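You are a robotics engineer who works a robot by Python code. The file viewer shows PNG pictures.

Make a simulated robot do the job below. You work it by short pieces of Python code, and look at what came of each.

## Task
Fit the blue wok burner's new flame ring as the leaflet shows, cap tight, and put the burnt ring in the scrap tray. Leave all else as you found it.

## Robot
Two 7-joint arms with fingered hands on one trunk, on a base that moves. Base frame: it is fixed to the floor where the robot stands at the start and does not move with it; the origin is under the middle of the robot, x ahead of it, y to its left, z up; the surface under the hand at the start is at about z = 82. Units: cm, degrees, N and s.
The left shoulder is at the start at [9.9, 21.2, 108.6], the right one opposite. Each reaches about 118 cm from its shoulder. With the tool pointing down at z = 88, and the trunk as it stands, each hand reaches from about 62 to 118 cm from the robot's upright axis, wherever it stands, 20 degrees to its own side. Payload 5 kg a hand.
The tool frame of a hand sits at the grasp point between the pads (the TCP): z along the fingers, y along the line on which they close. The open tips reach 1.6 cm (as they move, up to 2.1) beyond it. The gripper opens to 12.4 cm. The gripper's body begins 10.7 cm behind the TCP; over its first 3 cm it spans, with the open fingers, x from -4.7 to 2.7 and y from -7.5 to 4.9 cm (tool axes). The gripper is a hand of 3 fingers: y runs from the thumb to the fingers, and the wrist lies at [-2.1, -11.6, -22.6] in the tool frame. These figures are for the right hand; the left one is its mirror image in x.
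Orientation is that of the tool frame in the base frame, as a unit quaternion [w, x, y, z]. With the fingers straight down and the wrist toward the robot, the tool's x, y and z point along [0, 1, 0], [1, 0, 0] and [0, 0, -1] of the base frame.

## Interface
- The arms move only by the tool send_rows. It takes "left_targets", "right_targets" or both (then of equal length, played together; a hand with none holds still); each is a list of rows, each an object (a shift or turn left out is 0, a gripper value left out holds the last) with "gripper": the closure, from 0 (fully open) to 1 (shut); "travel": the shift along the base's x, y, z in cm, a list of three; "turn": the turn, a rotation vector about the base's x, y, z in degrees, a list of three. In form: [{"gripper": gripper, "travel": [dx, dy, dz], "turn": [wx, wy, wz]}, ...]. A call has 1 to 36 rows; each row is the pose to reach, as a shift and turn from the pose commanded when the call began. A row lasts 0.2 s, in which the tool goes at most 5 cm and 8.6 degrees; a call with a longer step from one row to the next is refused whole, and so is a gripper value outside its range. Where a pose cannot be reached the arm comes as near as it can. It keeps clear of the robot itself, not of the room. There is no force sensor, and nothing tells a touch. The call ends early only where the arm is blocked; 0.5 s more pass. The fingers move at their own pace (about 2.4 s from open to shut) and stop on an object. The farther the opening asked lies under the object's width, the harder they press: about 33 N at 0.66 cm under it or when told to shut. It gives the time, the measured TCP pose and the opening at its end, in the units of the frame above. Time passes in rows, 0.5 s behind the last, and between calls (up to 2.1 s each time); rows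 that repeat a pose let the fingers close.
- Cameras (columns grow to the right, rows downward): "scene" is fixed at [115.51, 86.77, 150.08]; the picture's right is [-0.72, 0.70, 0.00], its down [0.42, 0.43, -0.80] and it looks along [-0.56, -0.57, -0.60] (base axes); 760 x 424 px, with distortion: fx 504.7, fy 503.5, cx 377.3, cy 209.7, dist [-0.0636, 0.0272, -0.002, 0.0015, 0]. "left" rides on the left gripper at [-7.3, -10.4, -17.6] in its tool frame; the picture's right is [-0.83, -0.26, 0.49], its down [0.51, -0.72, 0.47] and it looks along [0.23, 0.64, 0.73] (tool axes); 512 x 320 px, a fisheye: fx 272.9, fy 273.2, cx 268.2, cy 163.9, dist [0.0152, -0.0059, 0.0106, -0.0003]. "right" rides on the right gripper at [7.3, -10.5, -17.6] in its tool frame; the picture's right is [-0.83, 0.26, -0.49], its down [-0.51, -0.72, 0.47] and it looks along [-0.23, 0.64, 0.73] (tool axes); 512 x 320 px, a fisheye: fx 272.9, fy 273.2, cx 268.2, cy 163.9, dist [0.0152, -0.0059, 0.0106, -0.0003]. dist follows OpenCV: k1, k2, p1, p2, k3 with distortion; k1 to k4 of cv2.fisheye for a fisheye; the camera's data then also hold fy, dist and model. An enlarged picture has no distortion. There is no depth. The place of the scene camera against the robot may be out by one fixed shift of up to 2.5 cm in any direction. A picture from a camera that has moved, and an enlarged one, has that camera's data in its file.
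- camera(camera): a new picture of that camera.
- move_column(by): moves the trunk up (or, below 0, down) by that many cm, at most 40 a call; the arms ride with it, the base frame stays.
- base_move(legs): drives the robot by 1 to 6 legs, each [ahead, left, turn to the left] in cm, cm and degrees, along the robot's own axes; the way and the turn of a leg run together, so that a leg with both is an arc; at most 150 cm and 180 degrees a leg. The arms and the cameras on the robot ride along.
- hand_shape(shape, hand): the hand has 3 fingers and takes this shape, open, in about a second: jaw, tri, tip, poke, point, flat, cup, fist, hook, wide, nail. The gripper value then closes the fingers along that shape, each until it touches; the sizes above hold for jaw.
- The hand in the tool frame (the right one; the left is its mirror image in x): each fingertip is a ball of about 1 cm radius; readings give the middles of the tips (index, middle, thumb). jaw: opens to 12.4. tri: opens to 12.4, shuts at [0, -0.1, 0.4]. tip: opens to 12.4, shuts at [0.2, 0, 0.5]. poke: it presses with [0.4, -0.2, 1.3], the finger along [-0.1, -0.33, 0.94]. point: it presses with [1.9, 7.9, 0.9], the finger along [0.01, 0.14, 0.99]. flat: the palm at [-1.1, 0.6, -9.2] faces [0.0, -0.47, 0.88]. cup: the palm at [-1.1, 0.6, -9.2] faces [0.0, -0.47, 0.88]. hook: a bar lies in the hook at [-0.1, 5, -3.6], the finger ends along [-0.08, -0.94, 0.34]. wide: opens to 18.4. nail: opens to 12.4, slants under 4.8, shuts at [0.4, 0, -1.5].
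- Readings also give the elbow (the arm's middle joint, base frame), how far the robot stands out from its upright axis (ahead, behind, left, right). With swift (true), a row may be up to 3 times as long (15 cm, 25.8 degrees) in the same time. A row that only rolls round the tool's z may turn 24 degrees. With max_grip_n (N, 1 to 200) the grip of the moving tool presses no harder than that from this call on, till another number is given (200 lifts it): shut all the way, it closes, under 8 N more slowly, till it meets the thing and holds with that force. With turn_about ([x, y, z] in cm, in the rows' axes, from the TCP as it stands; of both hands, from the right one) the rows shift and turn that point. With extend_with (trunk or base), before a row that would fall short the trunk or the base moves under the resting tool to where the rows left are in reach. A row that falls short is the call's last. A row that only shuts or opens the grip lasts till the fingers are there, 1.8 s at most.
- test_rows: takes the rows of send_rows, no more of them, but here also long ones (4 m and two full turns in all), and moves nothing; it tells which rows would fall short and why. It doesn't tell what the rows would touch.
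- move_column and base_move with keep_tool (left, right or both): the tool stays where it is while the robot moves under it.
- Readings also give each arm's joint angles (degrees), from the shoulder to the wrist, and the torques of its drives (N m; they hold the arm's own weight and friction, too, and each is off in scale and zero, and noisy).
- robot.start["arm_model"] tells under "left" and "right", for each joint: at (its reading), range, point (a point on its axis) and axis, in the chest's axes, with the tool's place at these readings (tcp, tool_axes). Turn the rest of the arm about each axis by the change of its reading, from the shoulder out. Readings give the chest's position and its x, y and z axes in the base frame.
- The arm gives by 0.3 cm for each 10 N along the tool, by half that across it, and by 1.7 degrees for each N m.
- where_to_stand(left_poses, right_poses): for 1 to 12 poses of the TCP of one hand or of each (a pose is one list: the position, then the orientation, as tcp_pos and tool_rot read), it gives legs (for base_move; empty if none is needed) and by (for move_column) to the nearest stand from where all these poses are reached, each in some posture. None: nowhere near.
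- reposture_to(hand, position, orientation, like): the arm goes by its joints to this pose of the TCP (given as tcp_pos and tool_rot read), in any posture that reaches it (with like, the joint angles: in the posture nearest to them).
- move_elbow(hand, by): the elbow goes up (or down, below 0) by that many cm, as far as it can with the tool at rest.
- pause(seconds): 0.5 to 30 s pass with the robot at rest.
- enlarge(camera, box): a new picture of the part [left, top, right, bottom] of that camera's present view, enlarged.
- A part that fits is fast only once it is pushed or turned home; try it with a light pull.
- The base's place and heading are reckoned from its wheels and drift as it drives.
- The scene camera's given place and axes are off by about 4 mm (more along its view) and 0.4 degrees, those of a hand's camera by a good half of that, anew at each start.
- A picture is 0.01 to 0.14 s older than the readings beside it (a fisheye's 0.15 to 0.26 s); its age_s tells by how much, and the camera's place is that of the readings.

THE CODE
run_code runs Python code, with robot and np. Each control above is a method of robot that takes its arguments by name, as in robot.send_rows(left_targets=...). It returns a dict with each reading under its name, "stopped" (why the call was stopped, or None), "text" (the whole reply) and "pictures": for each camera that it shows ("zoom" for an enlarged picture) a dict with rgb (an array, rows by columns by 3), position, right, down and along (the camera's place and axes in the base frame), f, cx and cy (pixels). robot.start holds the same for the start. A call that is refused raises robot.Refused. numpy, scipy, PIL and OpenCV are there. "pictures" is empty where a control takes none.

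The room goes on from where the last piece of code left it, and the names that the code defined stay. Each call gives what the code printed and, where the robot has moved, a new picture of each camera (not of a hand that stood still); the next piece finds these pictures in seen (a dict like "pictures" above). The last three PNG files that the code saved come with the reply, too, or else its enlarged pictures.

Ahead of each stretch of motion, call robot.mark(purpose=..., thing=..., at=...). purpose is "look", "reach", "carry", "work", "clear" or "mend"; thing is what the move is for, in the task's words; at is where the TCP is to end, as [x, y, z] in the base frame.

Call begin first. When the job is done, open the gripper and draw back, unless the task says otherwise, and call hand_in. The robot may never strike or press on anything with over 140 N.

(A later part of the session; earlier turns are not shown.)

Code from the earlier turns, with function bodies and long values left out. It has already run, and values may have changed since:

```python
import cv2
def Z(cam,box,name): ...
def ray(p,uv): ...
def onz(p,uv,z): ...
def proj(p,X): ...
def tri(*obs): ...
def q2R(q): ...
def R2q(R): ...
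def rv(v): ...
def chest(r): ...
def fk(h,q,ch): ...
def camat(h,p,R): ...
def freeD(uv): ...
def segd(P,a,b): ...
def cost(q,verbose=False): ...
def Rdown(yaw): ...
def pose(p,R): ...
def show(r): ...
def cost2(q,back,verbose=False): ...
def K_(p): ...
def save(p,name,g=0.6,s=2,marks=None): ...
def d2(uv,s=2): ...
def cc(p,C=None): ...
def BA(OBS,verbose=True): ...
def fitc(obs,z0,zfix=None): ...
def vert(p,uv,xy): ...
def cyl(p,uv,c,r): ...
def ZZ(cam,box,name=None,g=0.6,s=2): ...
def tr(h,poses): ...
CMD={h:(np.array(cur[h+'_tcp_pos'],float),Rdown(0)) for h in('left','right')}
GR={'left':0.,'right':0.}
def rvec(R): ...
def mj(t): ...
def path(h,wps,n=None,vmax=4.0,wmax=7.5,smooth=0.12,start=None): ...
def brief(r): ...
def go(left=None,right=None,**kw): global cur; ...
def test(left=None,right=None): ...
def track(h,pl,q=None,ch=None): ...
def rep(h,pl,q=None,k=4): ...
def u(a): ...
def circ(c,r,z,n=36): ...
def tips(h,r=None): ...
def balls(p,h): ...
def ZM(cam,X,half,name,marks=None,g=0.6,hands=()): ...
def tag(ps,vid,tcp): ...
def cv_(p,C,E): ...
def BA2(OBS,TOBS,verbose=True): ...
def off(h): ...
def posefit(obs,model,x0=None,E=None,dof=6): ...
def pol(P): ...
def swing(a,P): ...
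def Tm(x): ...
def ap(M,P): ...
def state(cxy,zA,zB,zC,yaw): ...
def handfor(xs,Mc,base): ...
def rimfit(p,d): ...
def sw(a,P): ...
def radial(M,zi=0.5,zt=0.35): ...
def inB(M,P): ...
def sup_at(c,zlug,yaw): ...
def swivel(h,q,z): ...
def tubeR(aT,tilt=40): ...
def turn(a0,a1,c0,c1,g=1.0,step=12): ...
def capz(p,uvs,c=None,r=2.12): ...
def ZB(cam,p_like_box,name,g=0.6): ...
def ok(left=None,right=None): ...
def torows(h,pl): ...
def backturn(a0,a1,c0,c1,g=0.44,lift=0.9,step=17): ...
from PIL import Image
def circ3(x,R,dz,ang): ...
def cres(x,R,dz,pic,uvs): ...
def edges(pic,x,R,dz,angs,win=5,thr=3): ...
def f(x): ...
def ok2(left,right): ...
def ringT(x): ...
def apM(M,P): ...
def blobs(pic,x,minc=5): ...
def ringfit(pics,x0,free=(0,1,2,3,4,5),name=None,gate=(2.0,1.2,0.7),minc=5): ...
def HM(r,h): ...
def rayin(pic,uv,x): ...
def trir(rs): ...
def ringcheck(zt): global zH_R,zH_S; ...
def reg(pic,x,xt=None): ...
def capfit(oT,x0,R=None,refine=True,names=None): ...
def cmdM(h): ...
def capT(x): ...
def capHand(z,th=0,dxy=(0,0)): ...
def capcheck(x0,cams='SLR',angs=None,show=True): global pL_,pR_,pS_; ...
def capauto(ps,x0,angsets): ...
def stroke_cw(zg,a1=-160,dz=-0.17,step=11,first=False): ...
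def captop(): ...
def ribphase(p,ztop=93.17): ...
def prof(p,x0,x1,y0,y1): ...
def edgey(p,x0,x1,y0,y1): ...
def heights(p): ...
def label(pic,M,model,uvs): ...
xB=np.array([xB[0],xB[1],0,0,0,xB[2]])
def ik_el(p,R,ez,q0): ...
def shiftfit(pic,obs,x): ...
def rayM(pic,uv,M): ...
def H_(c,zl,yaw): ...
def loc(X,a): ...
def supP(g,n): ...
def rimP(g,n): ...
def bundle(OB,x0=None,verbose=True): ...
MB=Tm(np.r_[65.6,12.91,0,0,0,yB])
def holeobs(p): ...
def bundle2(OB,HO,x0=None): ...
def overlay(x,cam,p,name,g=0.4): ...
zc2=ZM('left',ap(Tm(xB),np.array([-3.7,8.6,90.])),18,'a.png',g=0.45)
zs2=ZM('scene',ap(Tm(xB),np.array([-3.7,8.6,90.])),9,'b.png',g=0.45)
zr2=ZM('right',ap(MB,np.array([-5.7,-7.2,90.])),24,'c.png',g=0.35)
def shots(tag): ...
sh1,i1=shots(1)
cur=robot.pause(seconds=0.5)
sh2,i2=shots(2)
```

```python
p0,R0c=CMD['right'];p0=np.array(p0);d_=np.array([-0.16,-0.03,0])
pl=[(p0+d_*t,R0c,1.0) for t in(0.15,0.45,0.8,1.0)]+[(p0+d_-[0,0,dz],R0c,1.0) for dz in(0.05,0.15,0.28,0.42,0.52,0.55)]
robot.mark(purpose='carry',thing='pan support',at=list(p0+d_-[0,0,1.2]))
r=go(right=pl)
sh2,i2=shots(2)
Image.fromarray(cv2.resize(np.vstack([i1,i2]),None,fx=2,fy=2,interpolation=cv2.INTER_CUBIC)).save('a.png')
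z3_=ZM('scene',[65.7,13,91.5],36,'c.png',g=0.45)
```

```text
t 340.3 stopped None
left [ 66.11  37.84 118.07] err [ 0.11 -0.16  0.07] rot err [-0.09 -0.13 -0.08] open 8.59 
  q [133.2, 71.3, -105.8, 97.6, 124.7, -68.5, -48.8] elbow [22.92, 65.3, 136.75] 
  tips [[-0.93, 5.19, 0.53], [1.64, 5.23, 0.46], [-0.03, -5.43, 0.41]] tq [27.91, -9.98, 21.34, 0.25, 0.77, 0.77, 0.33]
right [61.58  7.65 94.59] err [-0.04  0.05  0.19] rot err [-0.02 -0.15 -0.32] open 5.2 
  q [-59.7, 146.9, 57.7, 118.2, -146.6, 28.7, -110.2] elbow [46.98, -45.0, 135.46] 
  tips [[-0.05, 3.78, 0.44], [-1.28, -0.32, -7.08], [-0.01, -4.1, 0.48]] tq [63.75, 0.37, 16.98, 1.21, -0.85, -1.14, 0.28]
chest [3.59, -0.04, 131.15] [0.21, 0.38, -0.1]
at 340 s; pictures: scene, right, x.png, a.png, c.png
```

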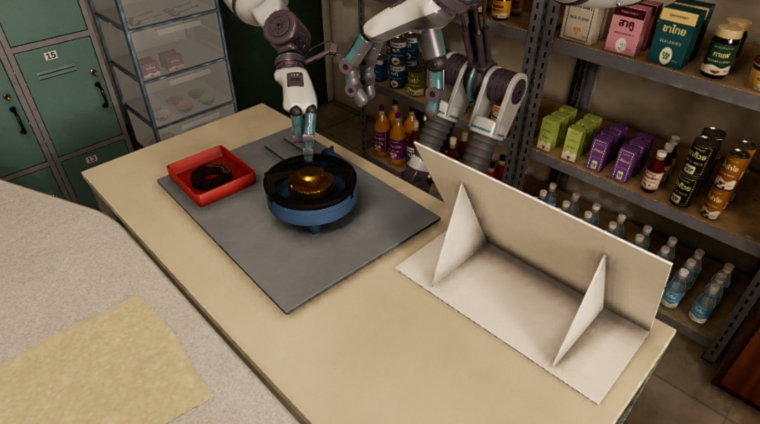

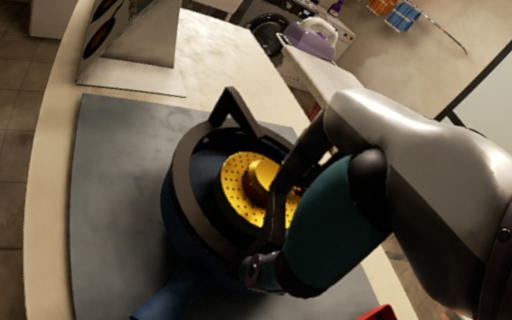

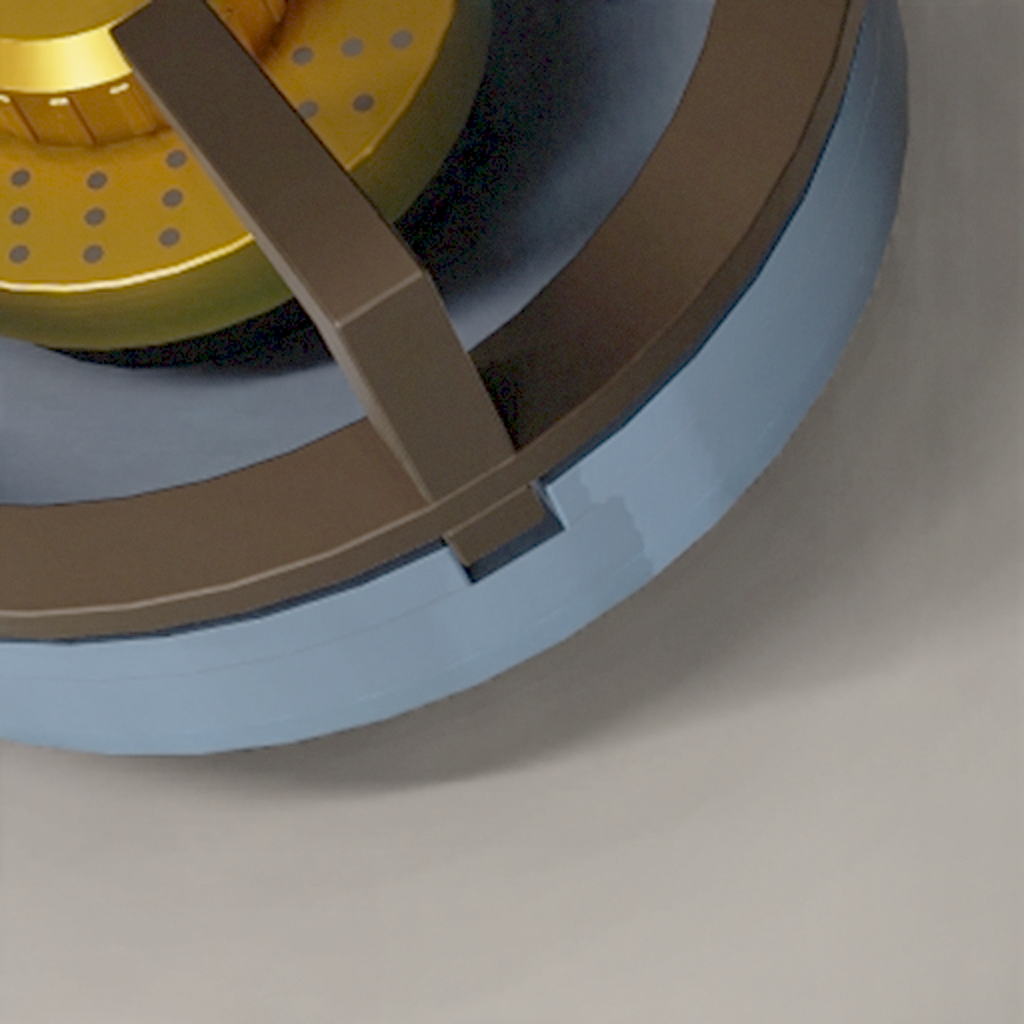

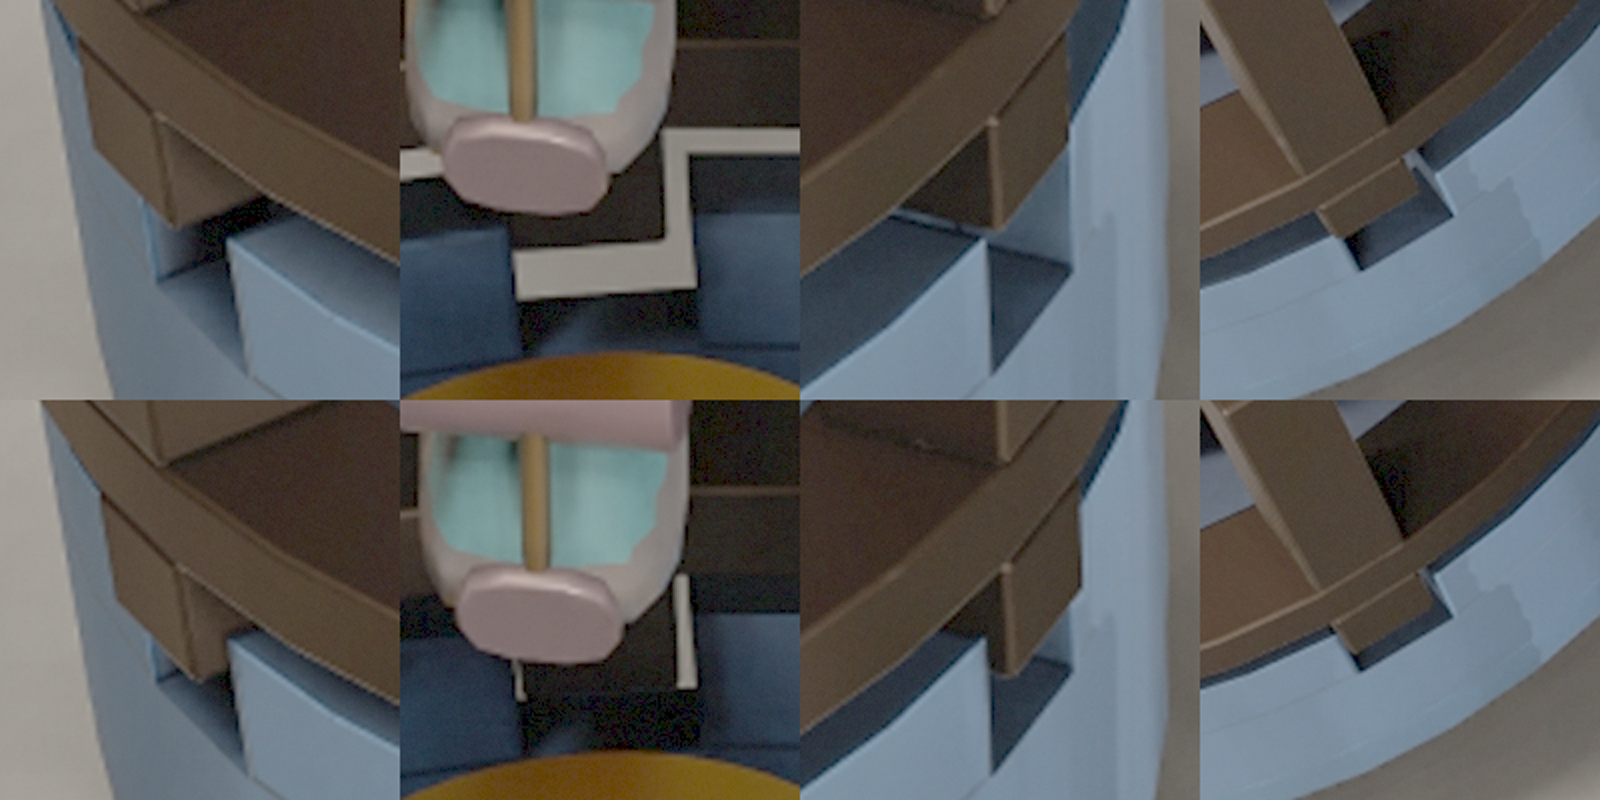

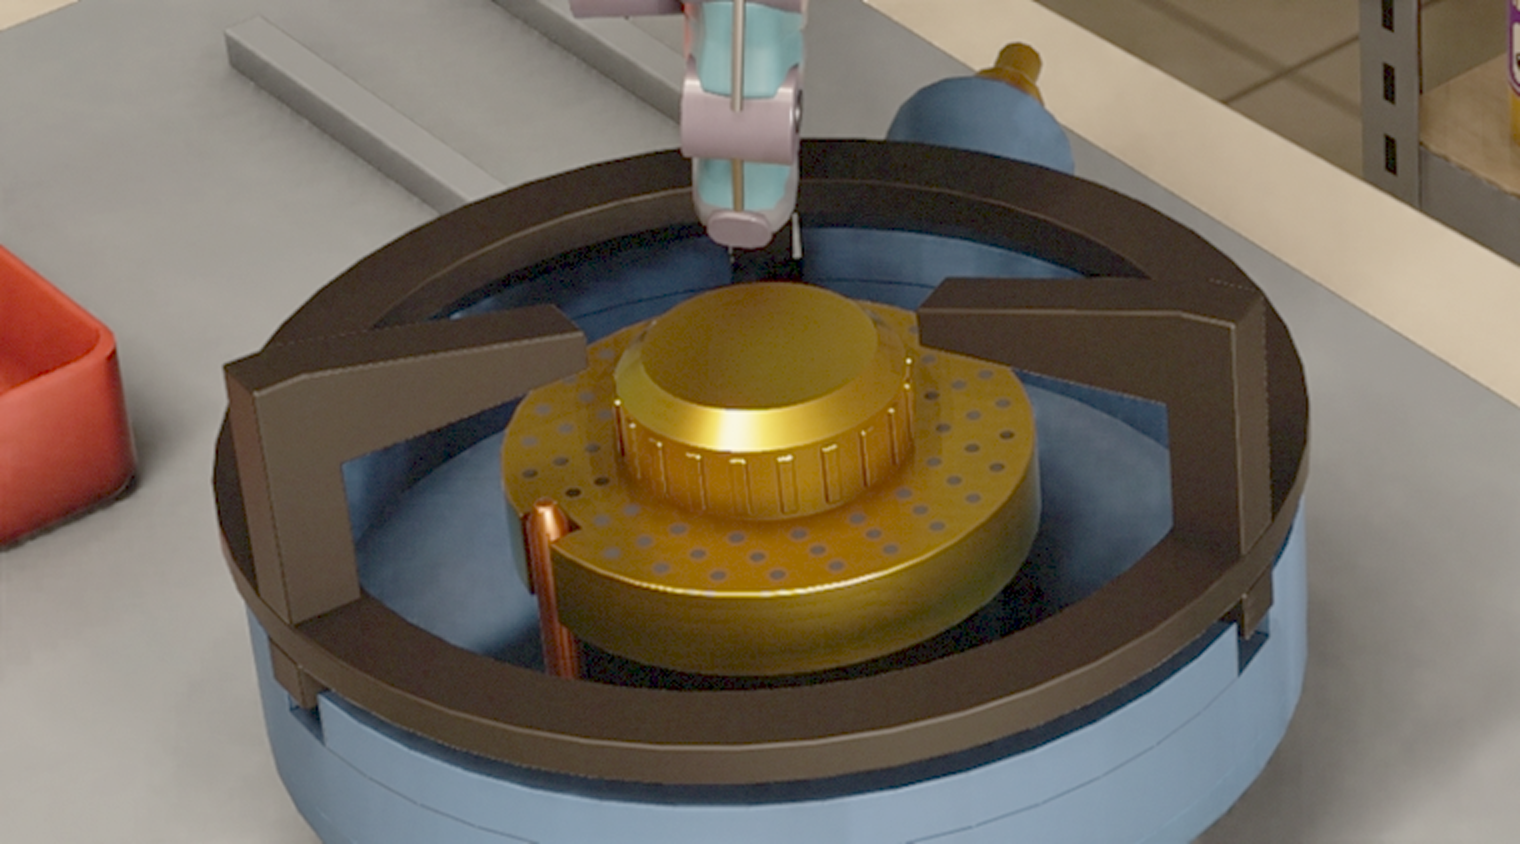

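```python
p0=np.array(CMD['right'][0])
r=go(right=[(p0-[0,0,dz],R0c,1.0) for dz in(0.12,0.3,0.48,0.62,0.7)])
sh3,i3=shots(3)
Image.fromarray(cv2.resize(np.vstack([i2,i3]),None,fx=2,fy=2,interpolation=cv2.INTER_CUBIC)).save('a.png')
z3_=ZM('scene',[65.7,13,91.5],36,'c.png',g=0.45)
```

```text
t 342.0 stopped None
left [ 66.16  37.88 117.9 ] err [ 0.16 -0.12 -0.1 ] rot err [-0.09 -0.13 -0.08] open 8.59 
  q [133.3, 71.3, -105.8, 97.6, 124.7, -68.6, -48.7] elbow [22.92, 65.5, 136.54] 
  tips [[-0.93, 5.19, 0.53], [1.64, 5.23, 0.46], [-0.03, -5.43, 0.41]] tq [29.17, -9.58, 22.09, 1.2, 0.73, 0.83, 0.4]
right [61.7   7.54 93.93] err [ 0.08 -0.06  0.23] rot err [-0.02 -0.15 -0.32] open 5.2 
  q [-60.6, 146.9, 57.9, 118.0, -147.4, 28.9, -110.1] elbow [46.62, -44.83, 134.81] 
  tips [[-0.05, 3.78, 0.44], [-1.28, -0.32, -7.08], [-0.01, -4.1, 0.48]] tq [62.37, 0.69, 15.9, 2.4, -0.8, -0.96, 0.17]
chest [3.59, -0.03, 131.1] [0.21, 0.38, -0.1]
at 342 s; pictures: scene, right, x.png, a.png, c.png
```

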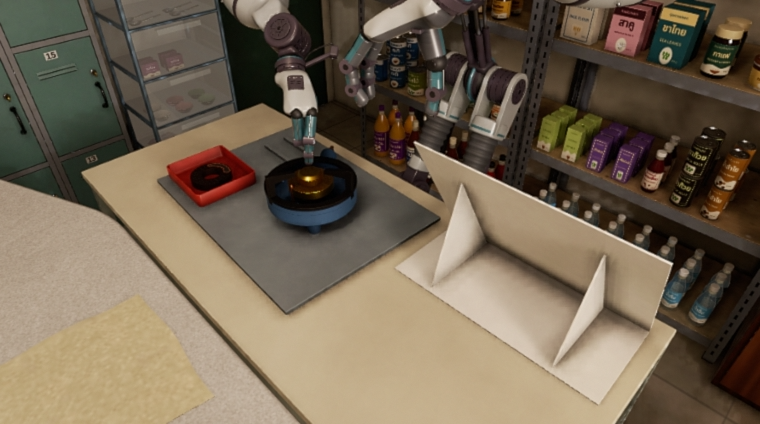

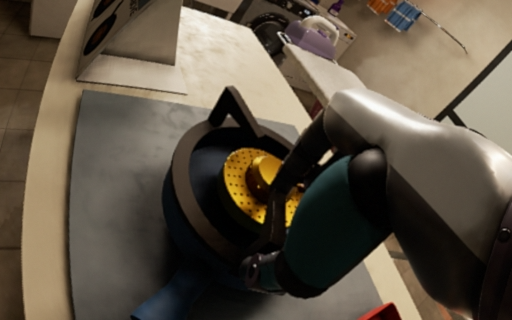

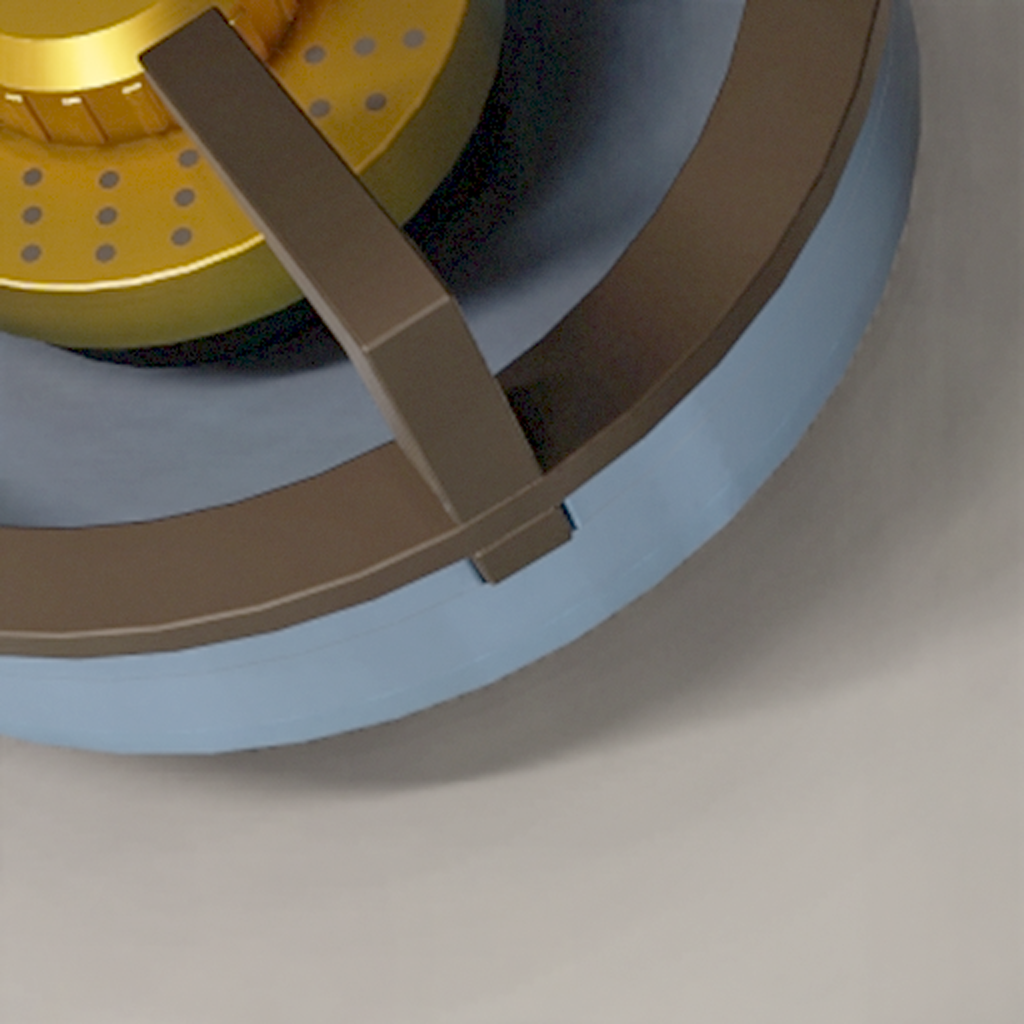

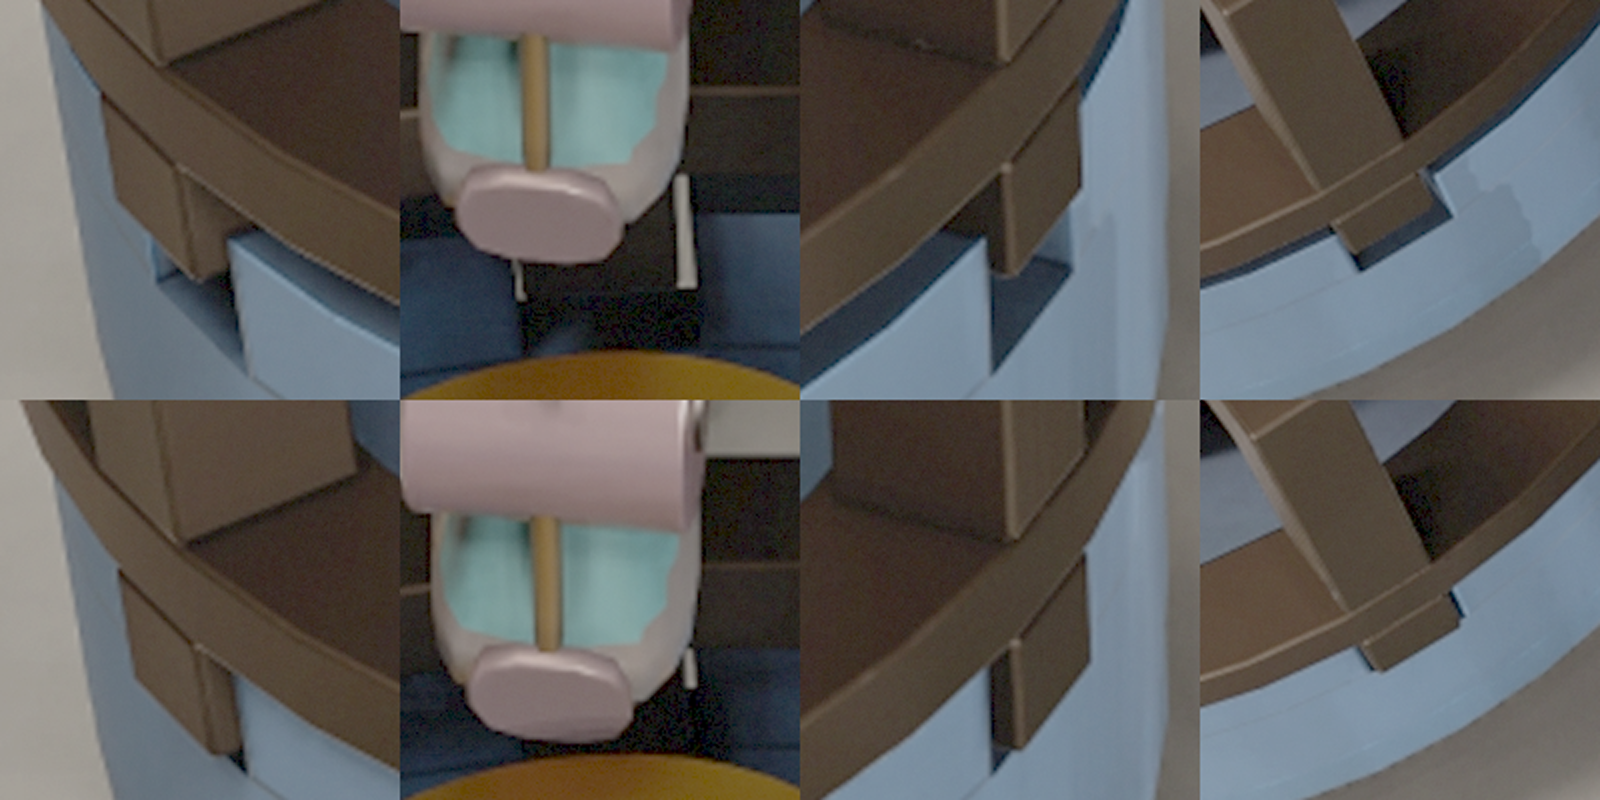

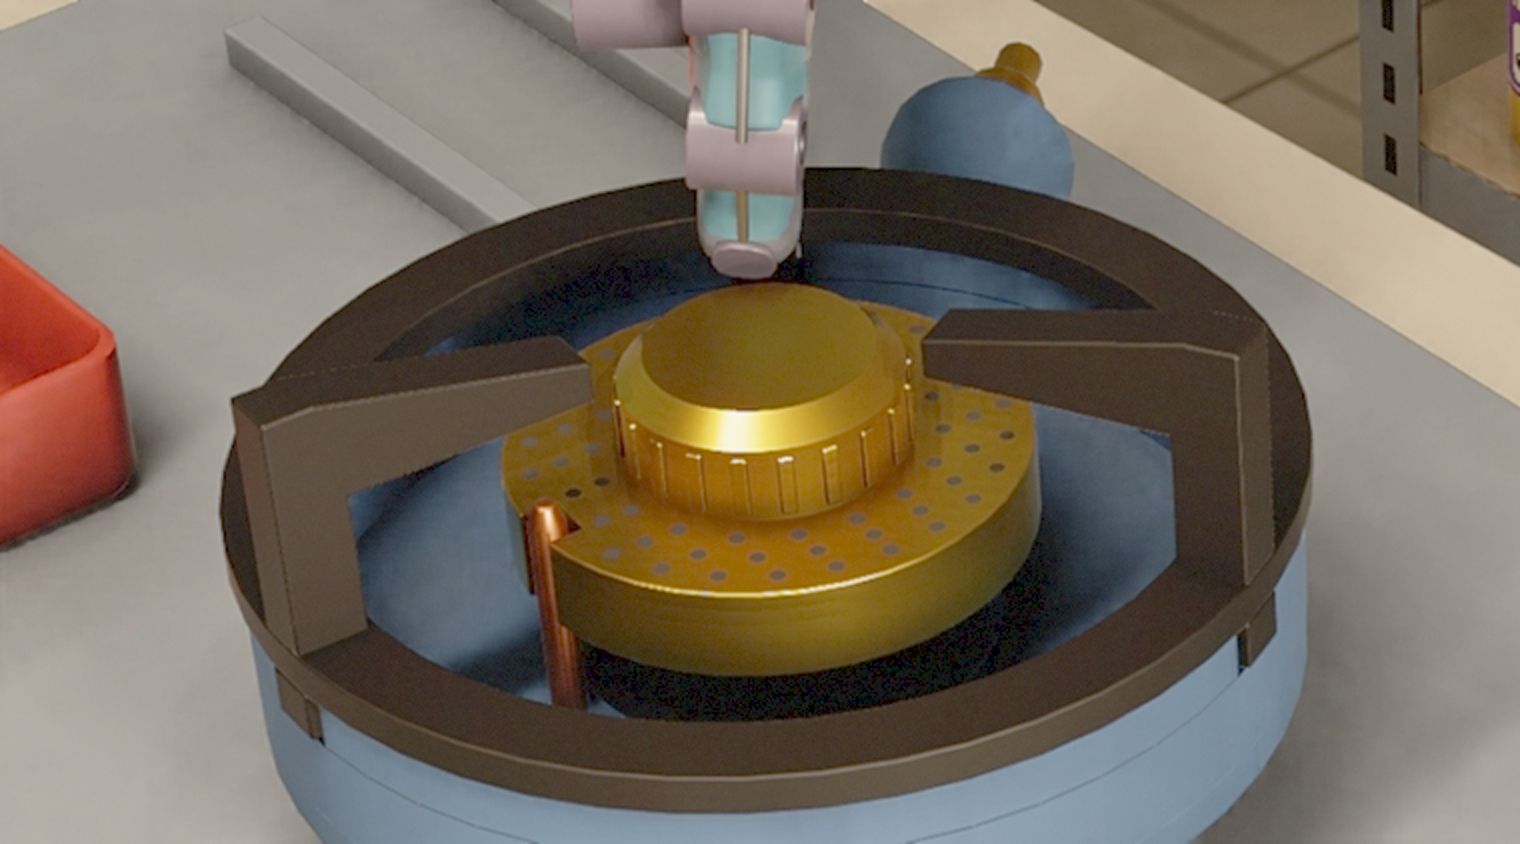

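```python
p0=np.array(CMD['right'][0]);pEnd=np.array([56,-12,110.])
GRs=GR['right'];GR['right']=0.38
pl=path('right',[(p0+[0,0,2],R0c,0.38),(p0+[0,0,7],R0c,0.35),(p0+[-2,-7,13],Rdown(45),0.15),(pEnd,Rdown(30),0.0)],vmax=2.6)
GR['right']=GRs
if ok(right=pl):
    robot.mark(purpose='clear',thing='pan support',at=list(pEnd))
    r=go(right=[(p0,R0c,0.38)]*4)
    if cur['right_opening']>6.8:
        r=go(right=pl)
zF_S=ZM('scene',[65.7,13,91.5],36,'a.png',g=0.5)
zF_L=ZM('left',[65.7,13,92],60,'b.png',g=0.5)
zF_R=ZM('right',[65.7,13,92],70,'c.png',g=0.5)
```

```text
right 15 every row is in reach
t 344.6 stopped None
left [ 66.09  38.   118.08] err [0.09 0.   0.08] rot err [-0.07 -0.25 -0.08] open 8.59 
  q [133.1, 71.3, -105.9, 97.6, 124.7, -68.4, -48.8] elbow [22.85, 65.26, 136.73] 
  tips [[-0.93, 5.19, 0.53], [1.64, 5.23, 0.46], [-0.03, -5.43, 0.41]] tq [29.44, -9.16, 21.42, -0.22, 0.79, 0.75, 0.45]
right [61.59  7.5  93.82] err [-0.03 -0.1   0.12] rot err [-0.02 -0.15 -0.32] open 7.51 
  q [-62.1, 146.4, 59.2, 117.7, -146.5, 29.4, -112.0] elbow [46.52, -45.12, 134.21] 
  tips [[0.06, 4.82, 0.56], [-1.31, -0.46, -5.69], [-0.06, -4.87, 0.36]] tq [56.42, 1.25, 12.98, 1.81, -0.37, -0.62, 0.09]
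chest [3.42, -0.02, 131.14] [0.21, 0.38, -0.1]
t 348.1 stopped None
left [ 66.08  38.02 118.11] err [0.08 0.02 0.11] rot err [-0.07 -0.25 -0.08] open 8.59 
  q [131.7, 71.4, -104.5, 97.6, 124.3, -68.7, -48.7] elbow [22.84, 65.37, 136.65] 
  tips [[-0.93, 5.19, 0.53], [1.64, 5.23, 0.46], [-0.03, -5.43, 0.41]] tq [29.44, -9.09, 22.37, 0.84, 0.59, 0.87, 0.42]
right [ 55.84 -11.98 110.2 ] err [-0.16  0.02  0.2 ] rot err [-0.11 -0.2   0.16] open 11.15 
  q [-34.9, 124.7, 53.8, 135.3, -114.3, 48.1, -120.3] elbow [30.44, -59.05, 145.55] 
  tips [[0.04, 7.16, 0.35], [-1.31, -0.46, -5.69], [-0.08, -7.23, 0.23]] tq [41.73, 14.31, 12.16, -3.27, -0.34, -0.49, -0.09]
chest [3.34, 0.02, 131.22] [0.21, 0.38, -0.1]
at 350 s; pictures: scene, right, a.png, b.png, c.png
```

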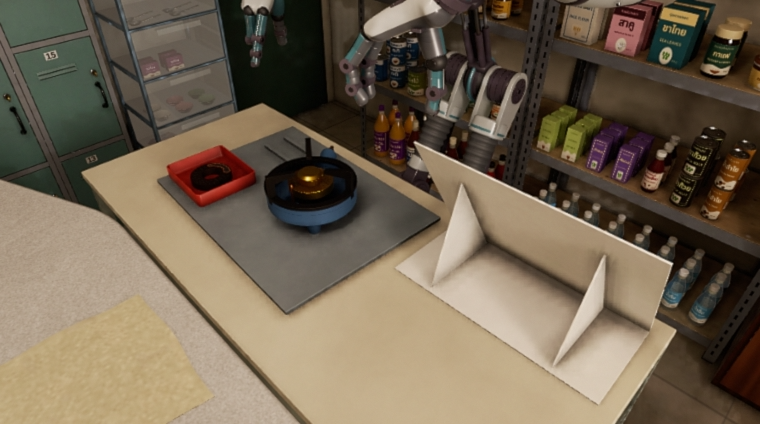

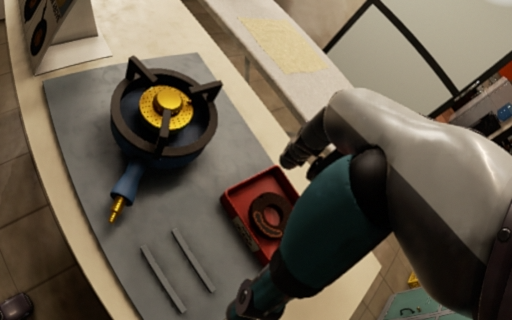

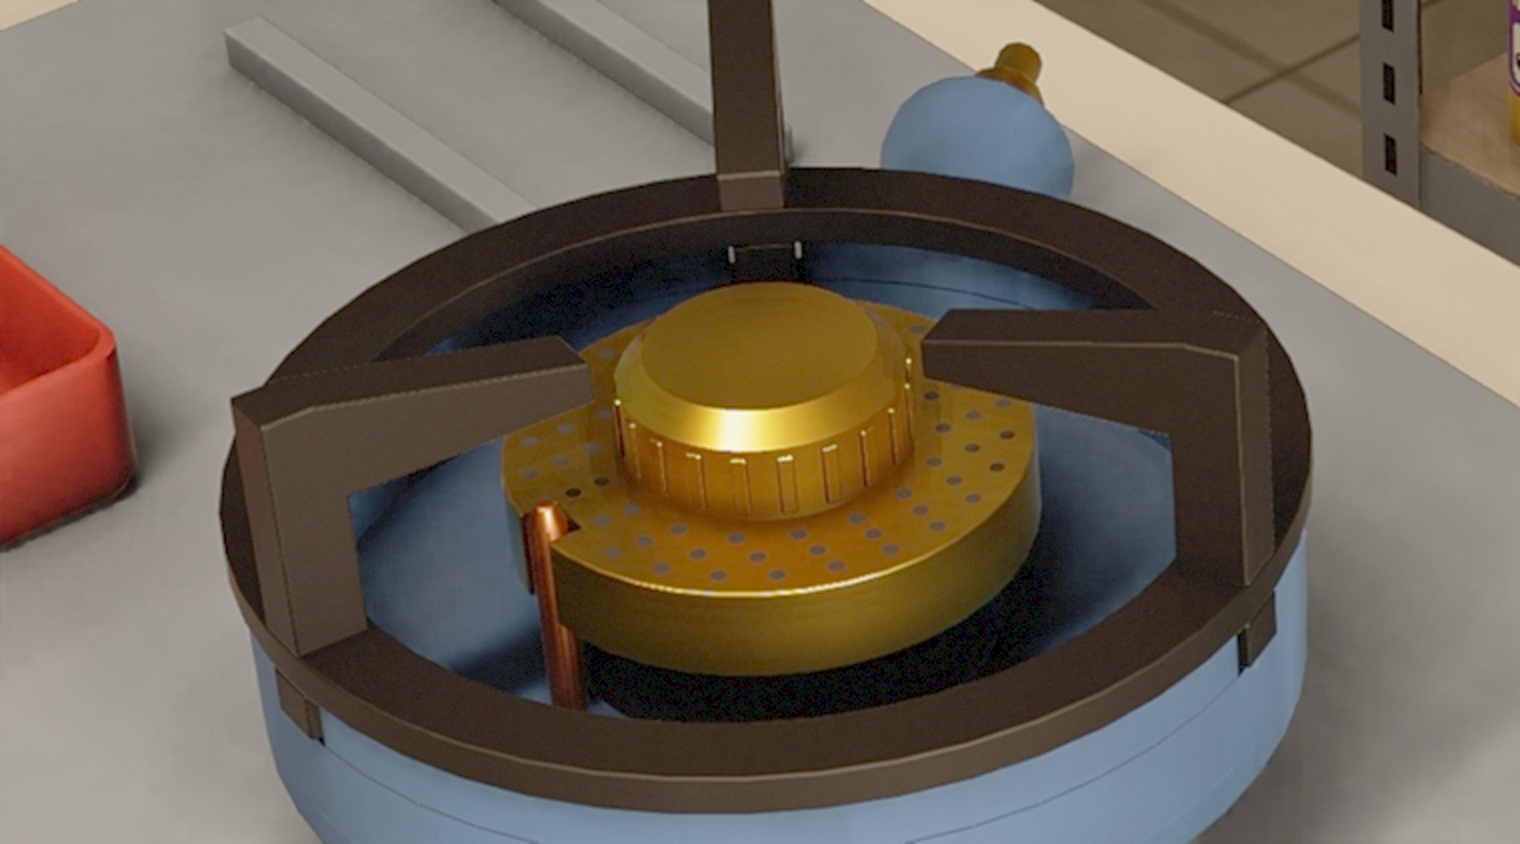

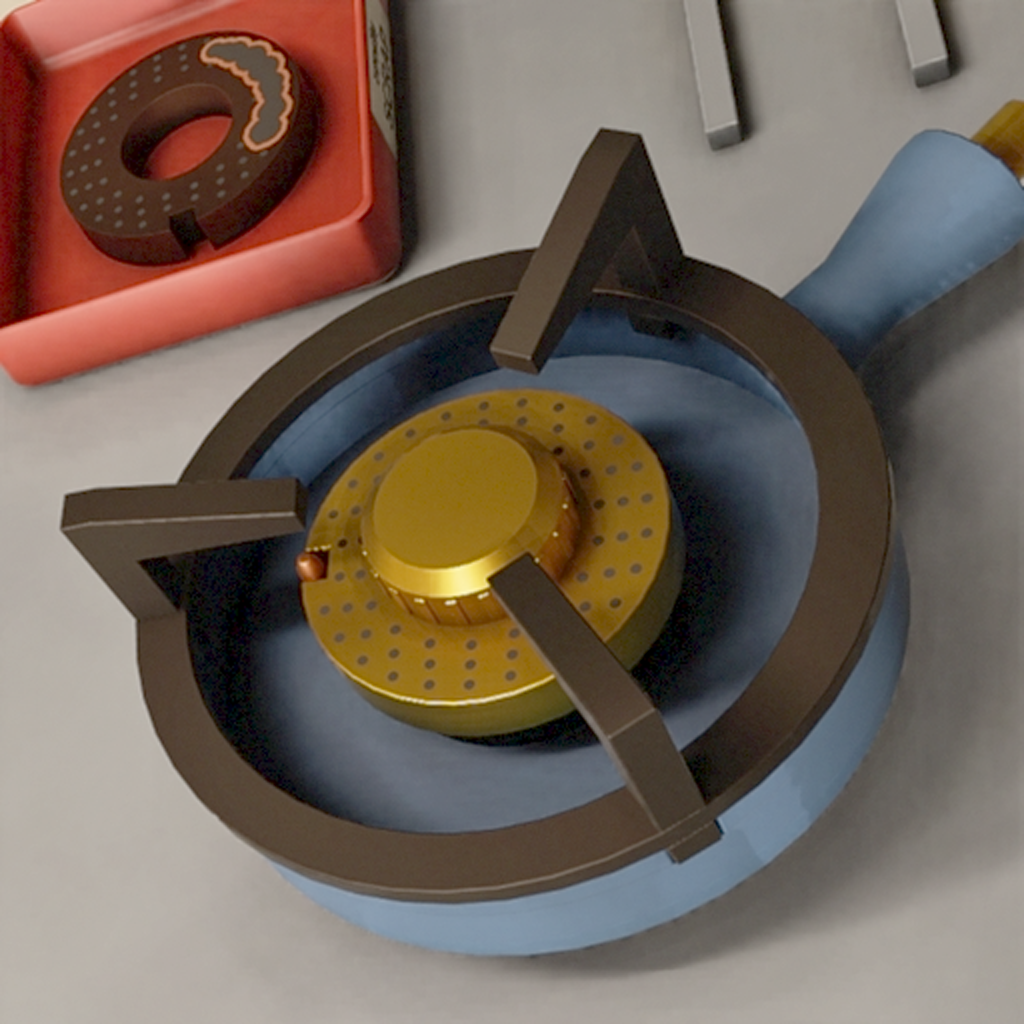

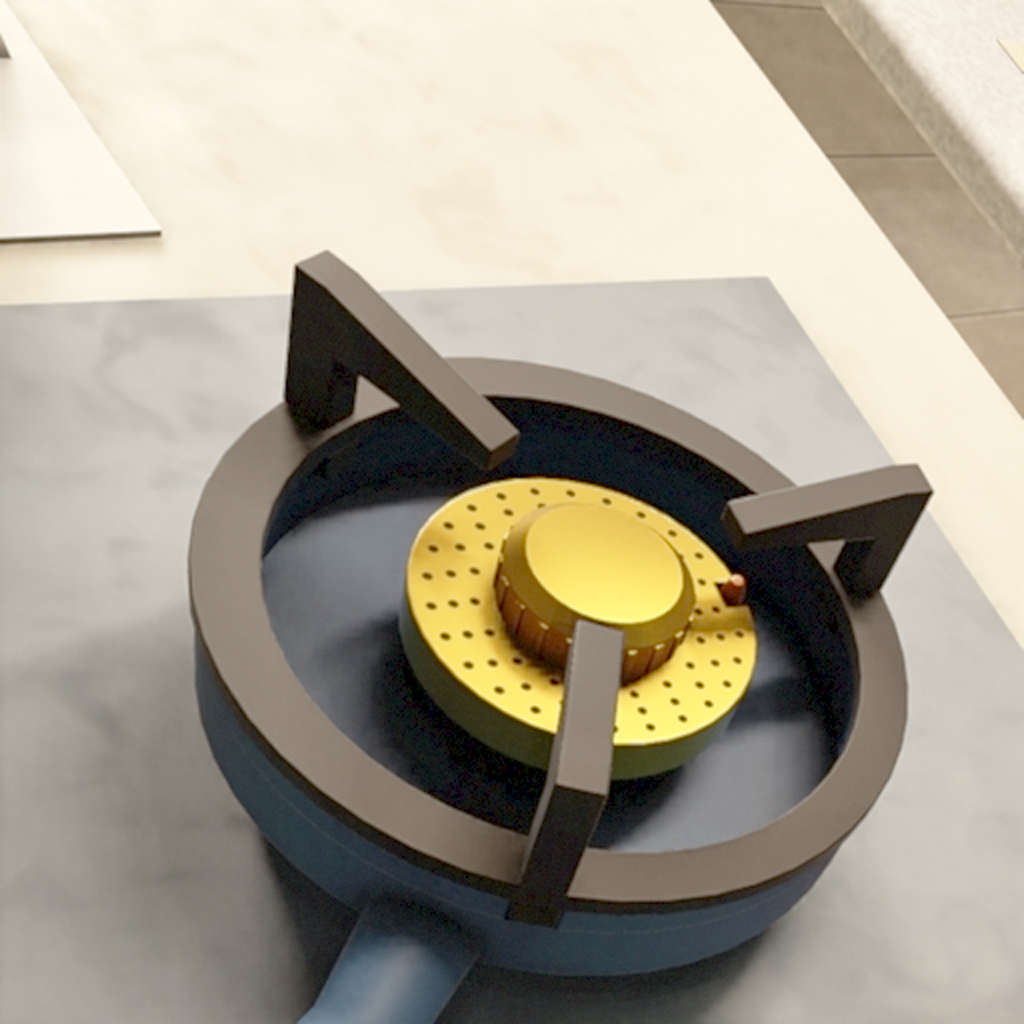

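```python
now=robot.camera(camera='scene')['pictures']['scene']['rgb'];st0=robot.start['pictures']['scene']['rgb']
Image.fromarray(cv2.resize(np.vstack([st0,now]),None,fx=1.6,fy=1.6,interpolation=cv2.INTER_CUBIC)).save('a.png')
d=np.abs(cv2.GaussianBlur(now.astype(np.float32),(0,0),1)-cv2.GaussianBlur(st0.astype(np.float32),(0,0),1)).max(2)
Image.fromarray(cv2.resize(np.clip(d*4,0,255).astype(np.uint8),None,fx=1.6,fy=1.6)).save('b.png')
```

```text
at 352 s; pictures: a.png, b.png
```

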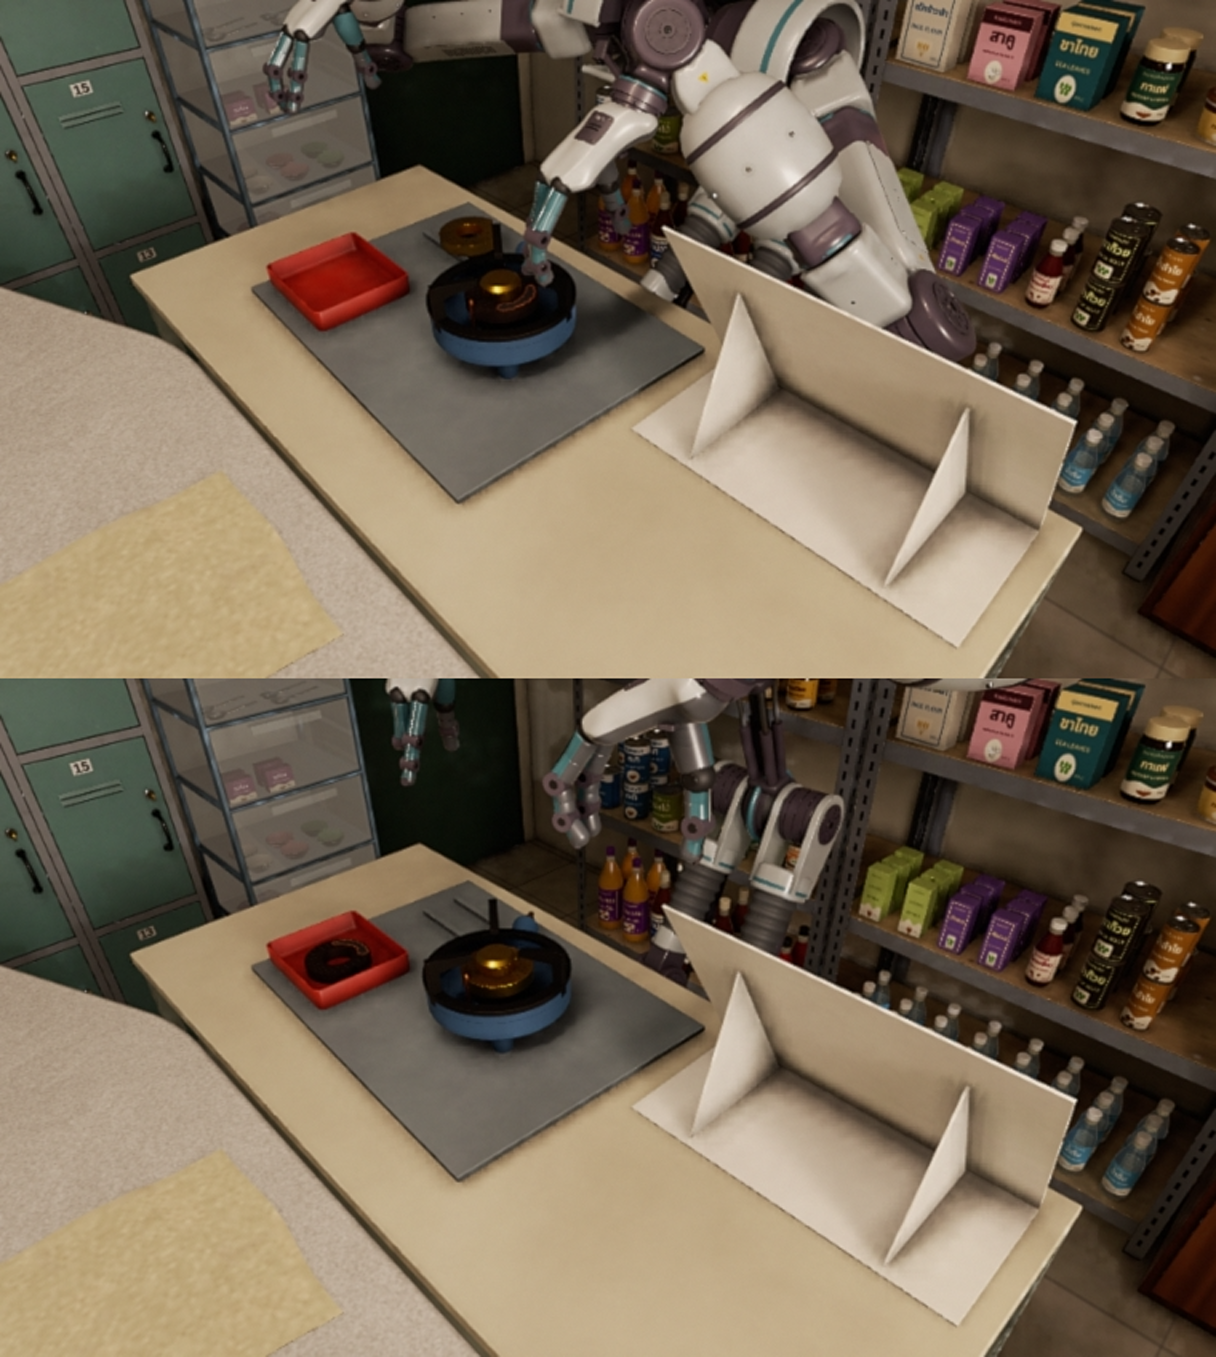

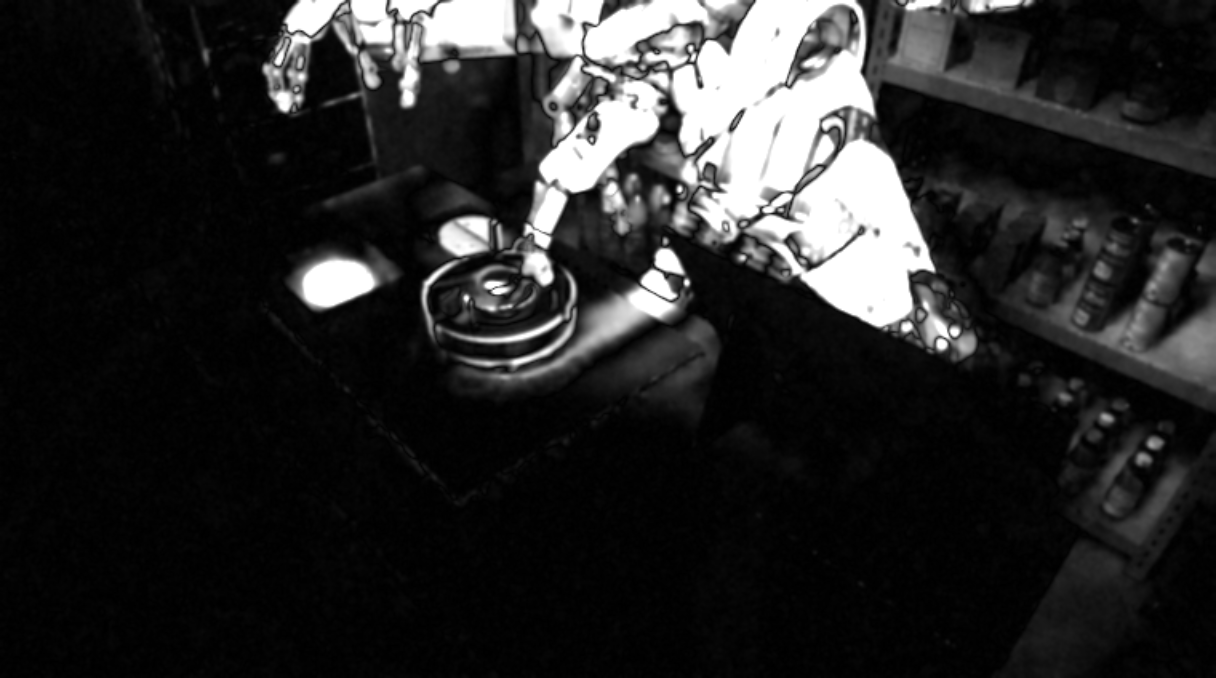

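Request:
hand_in()

```text
Handed in.
```

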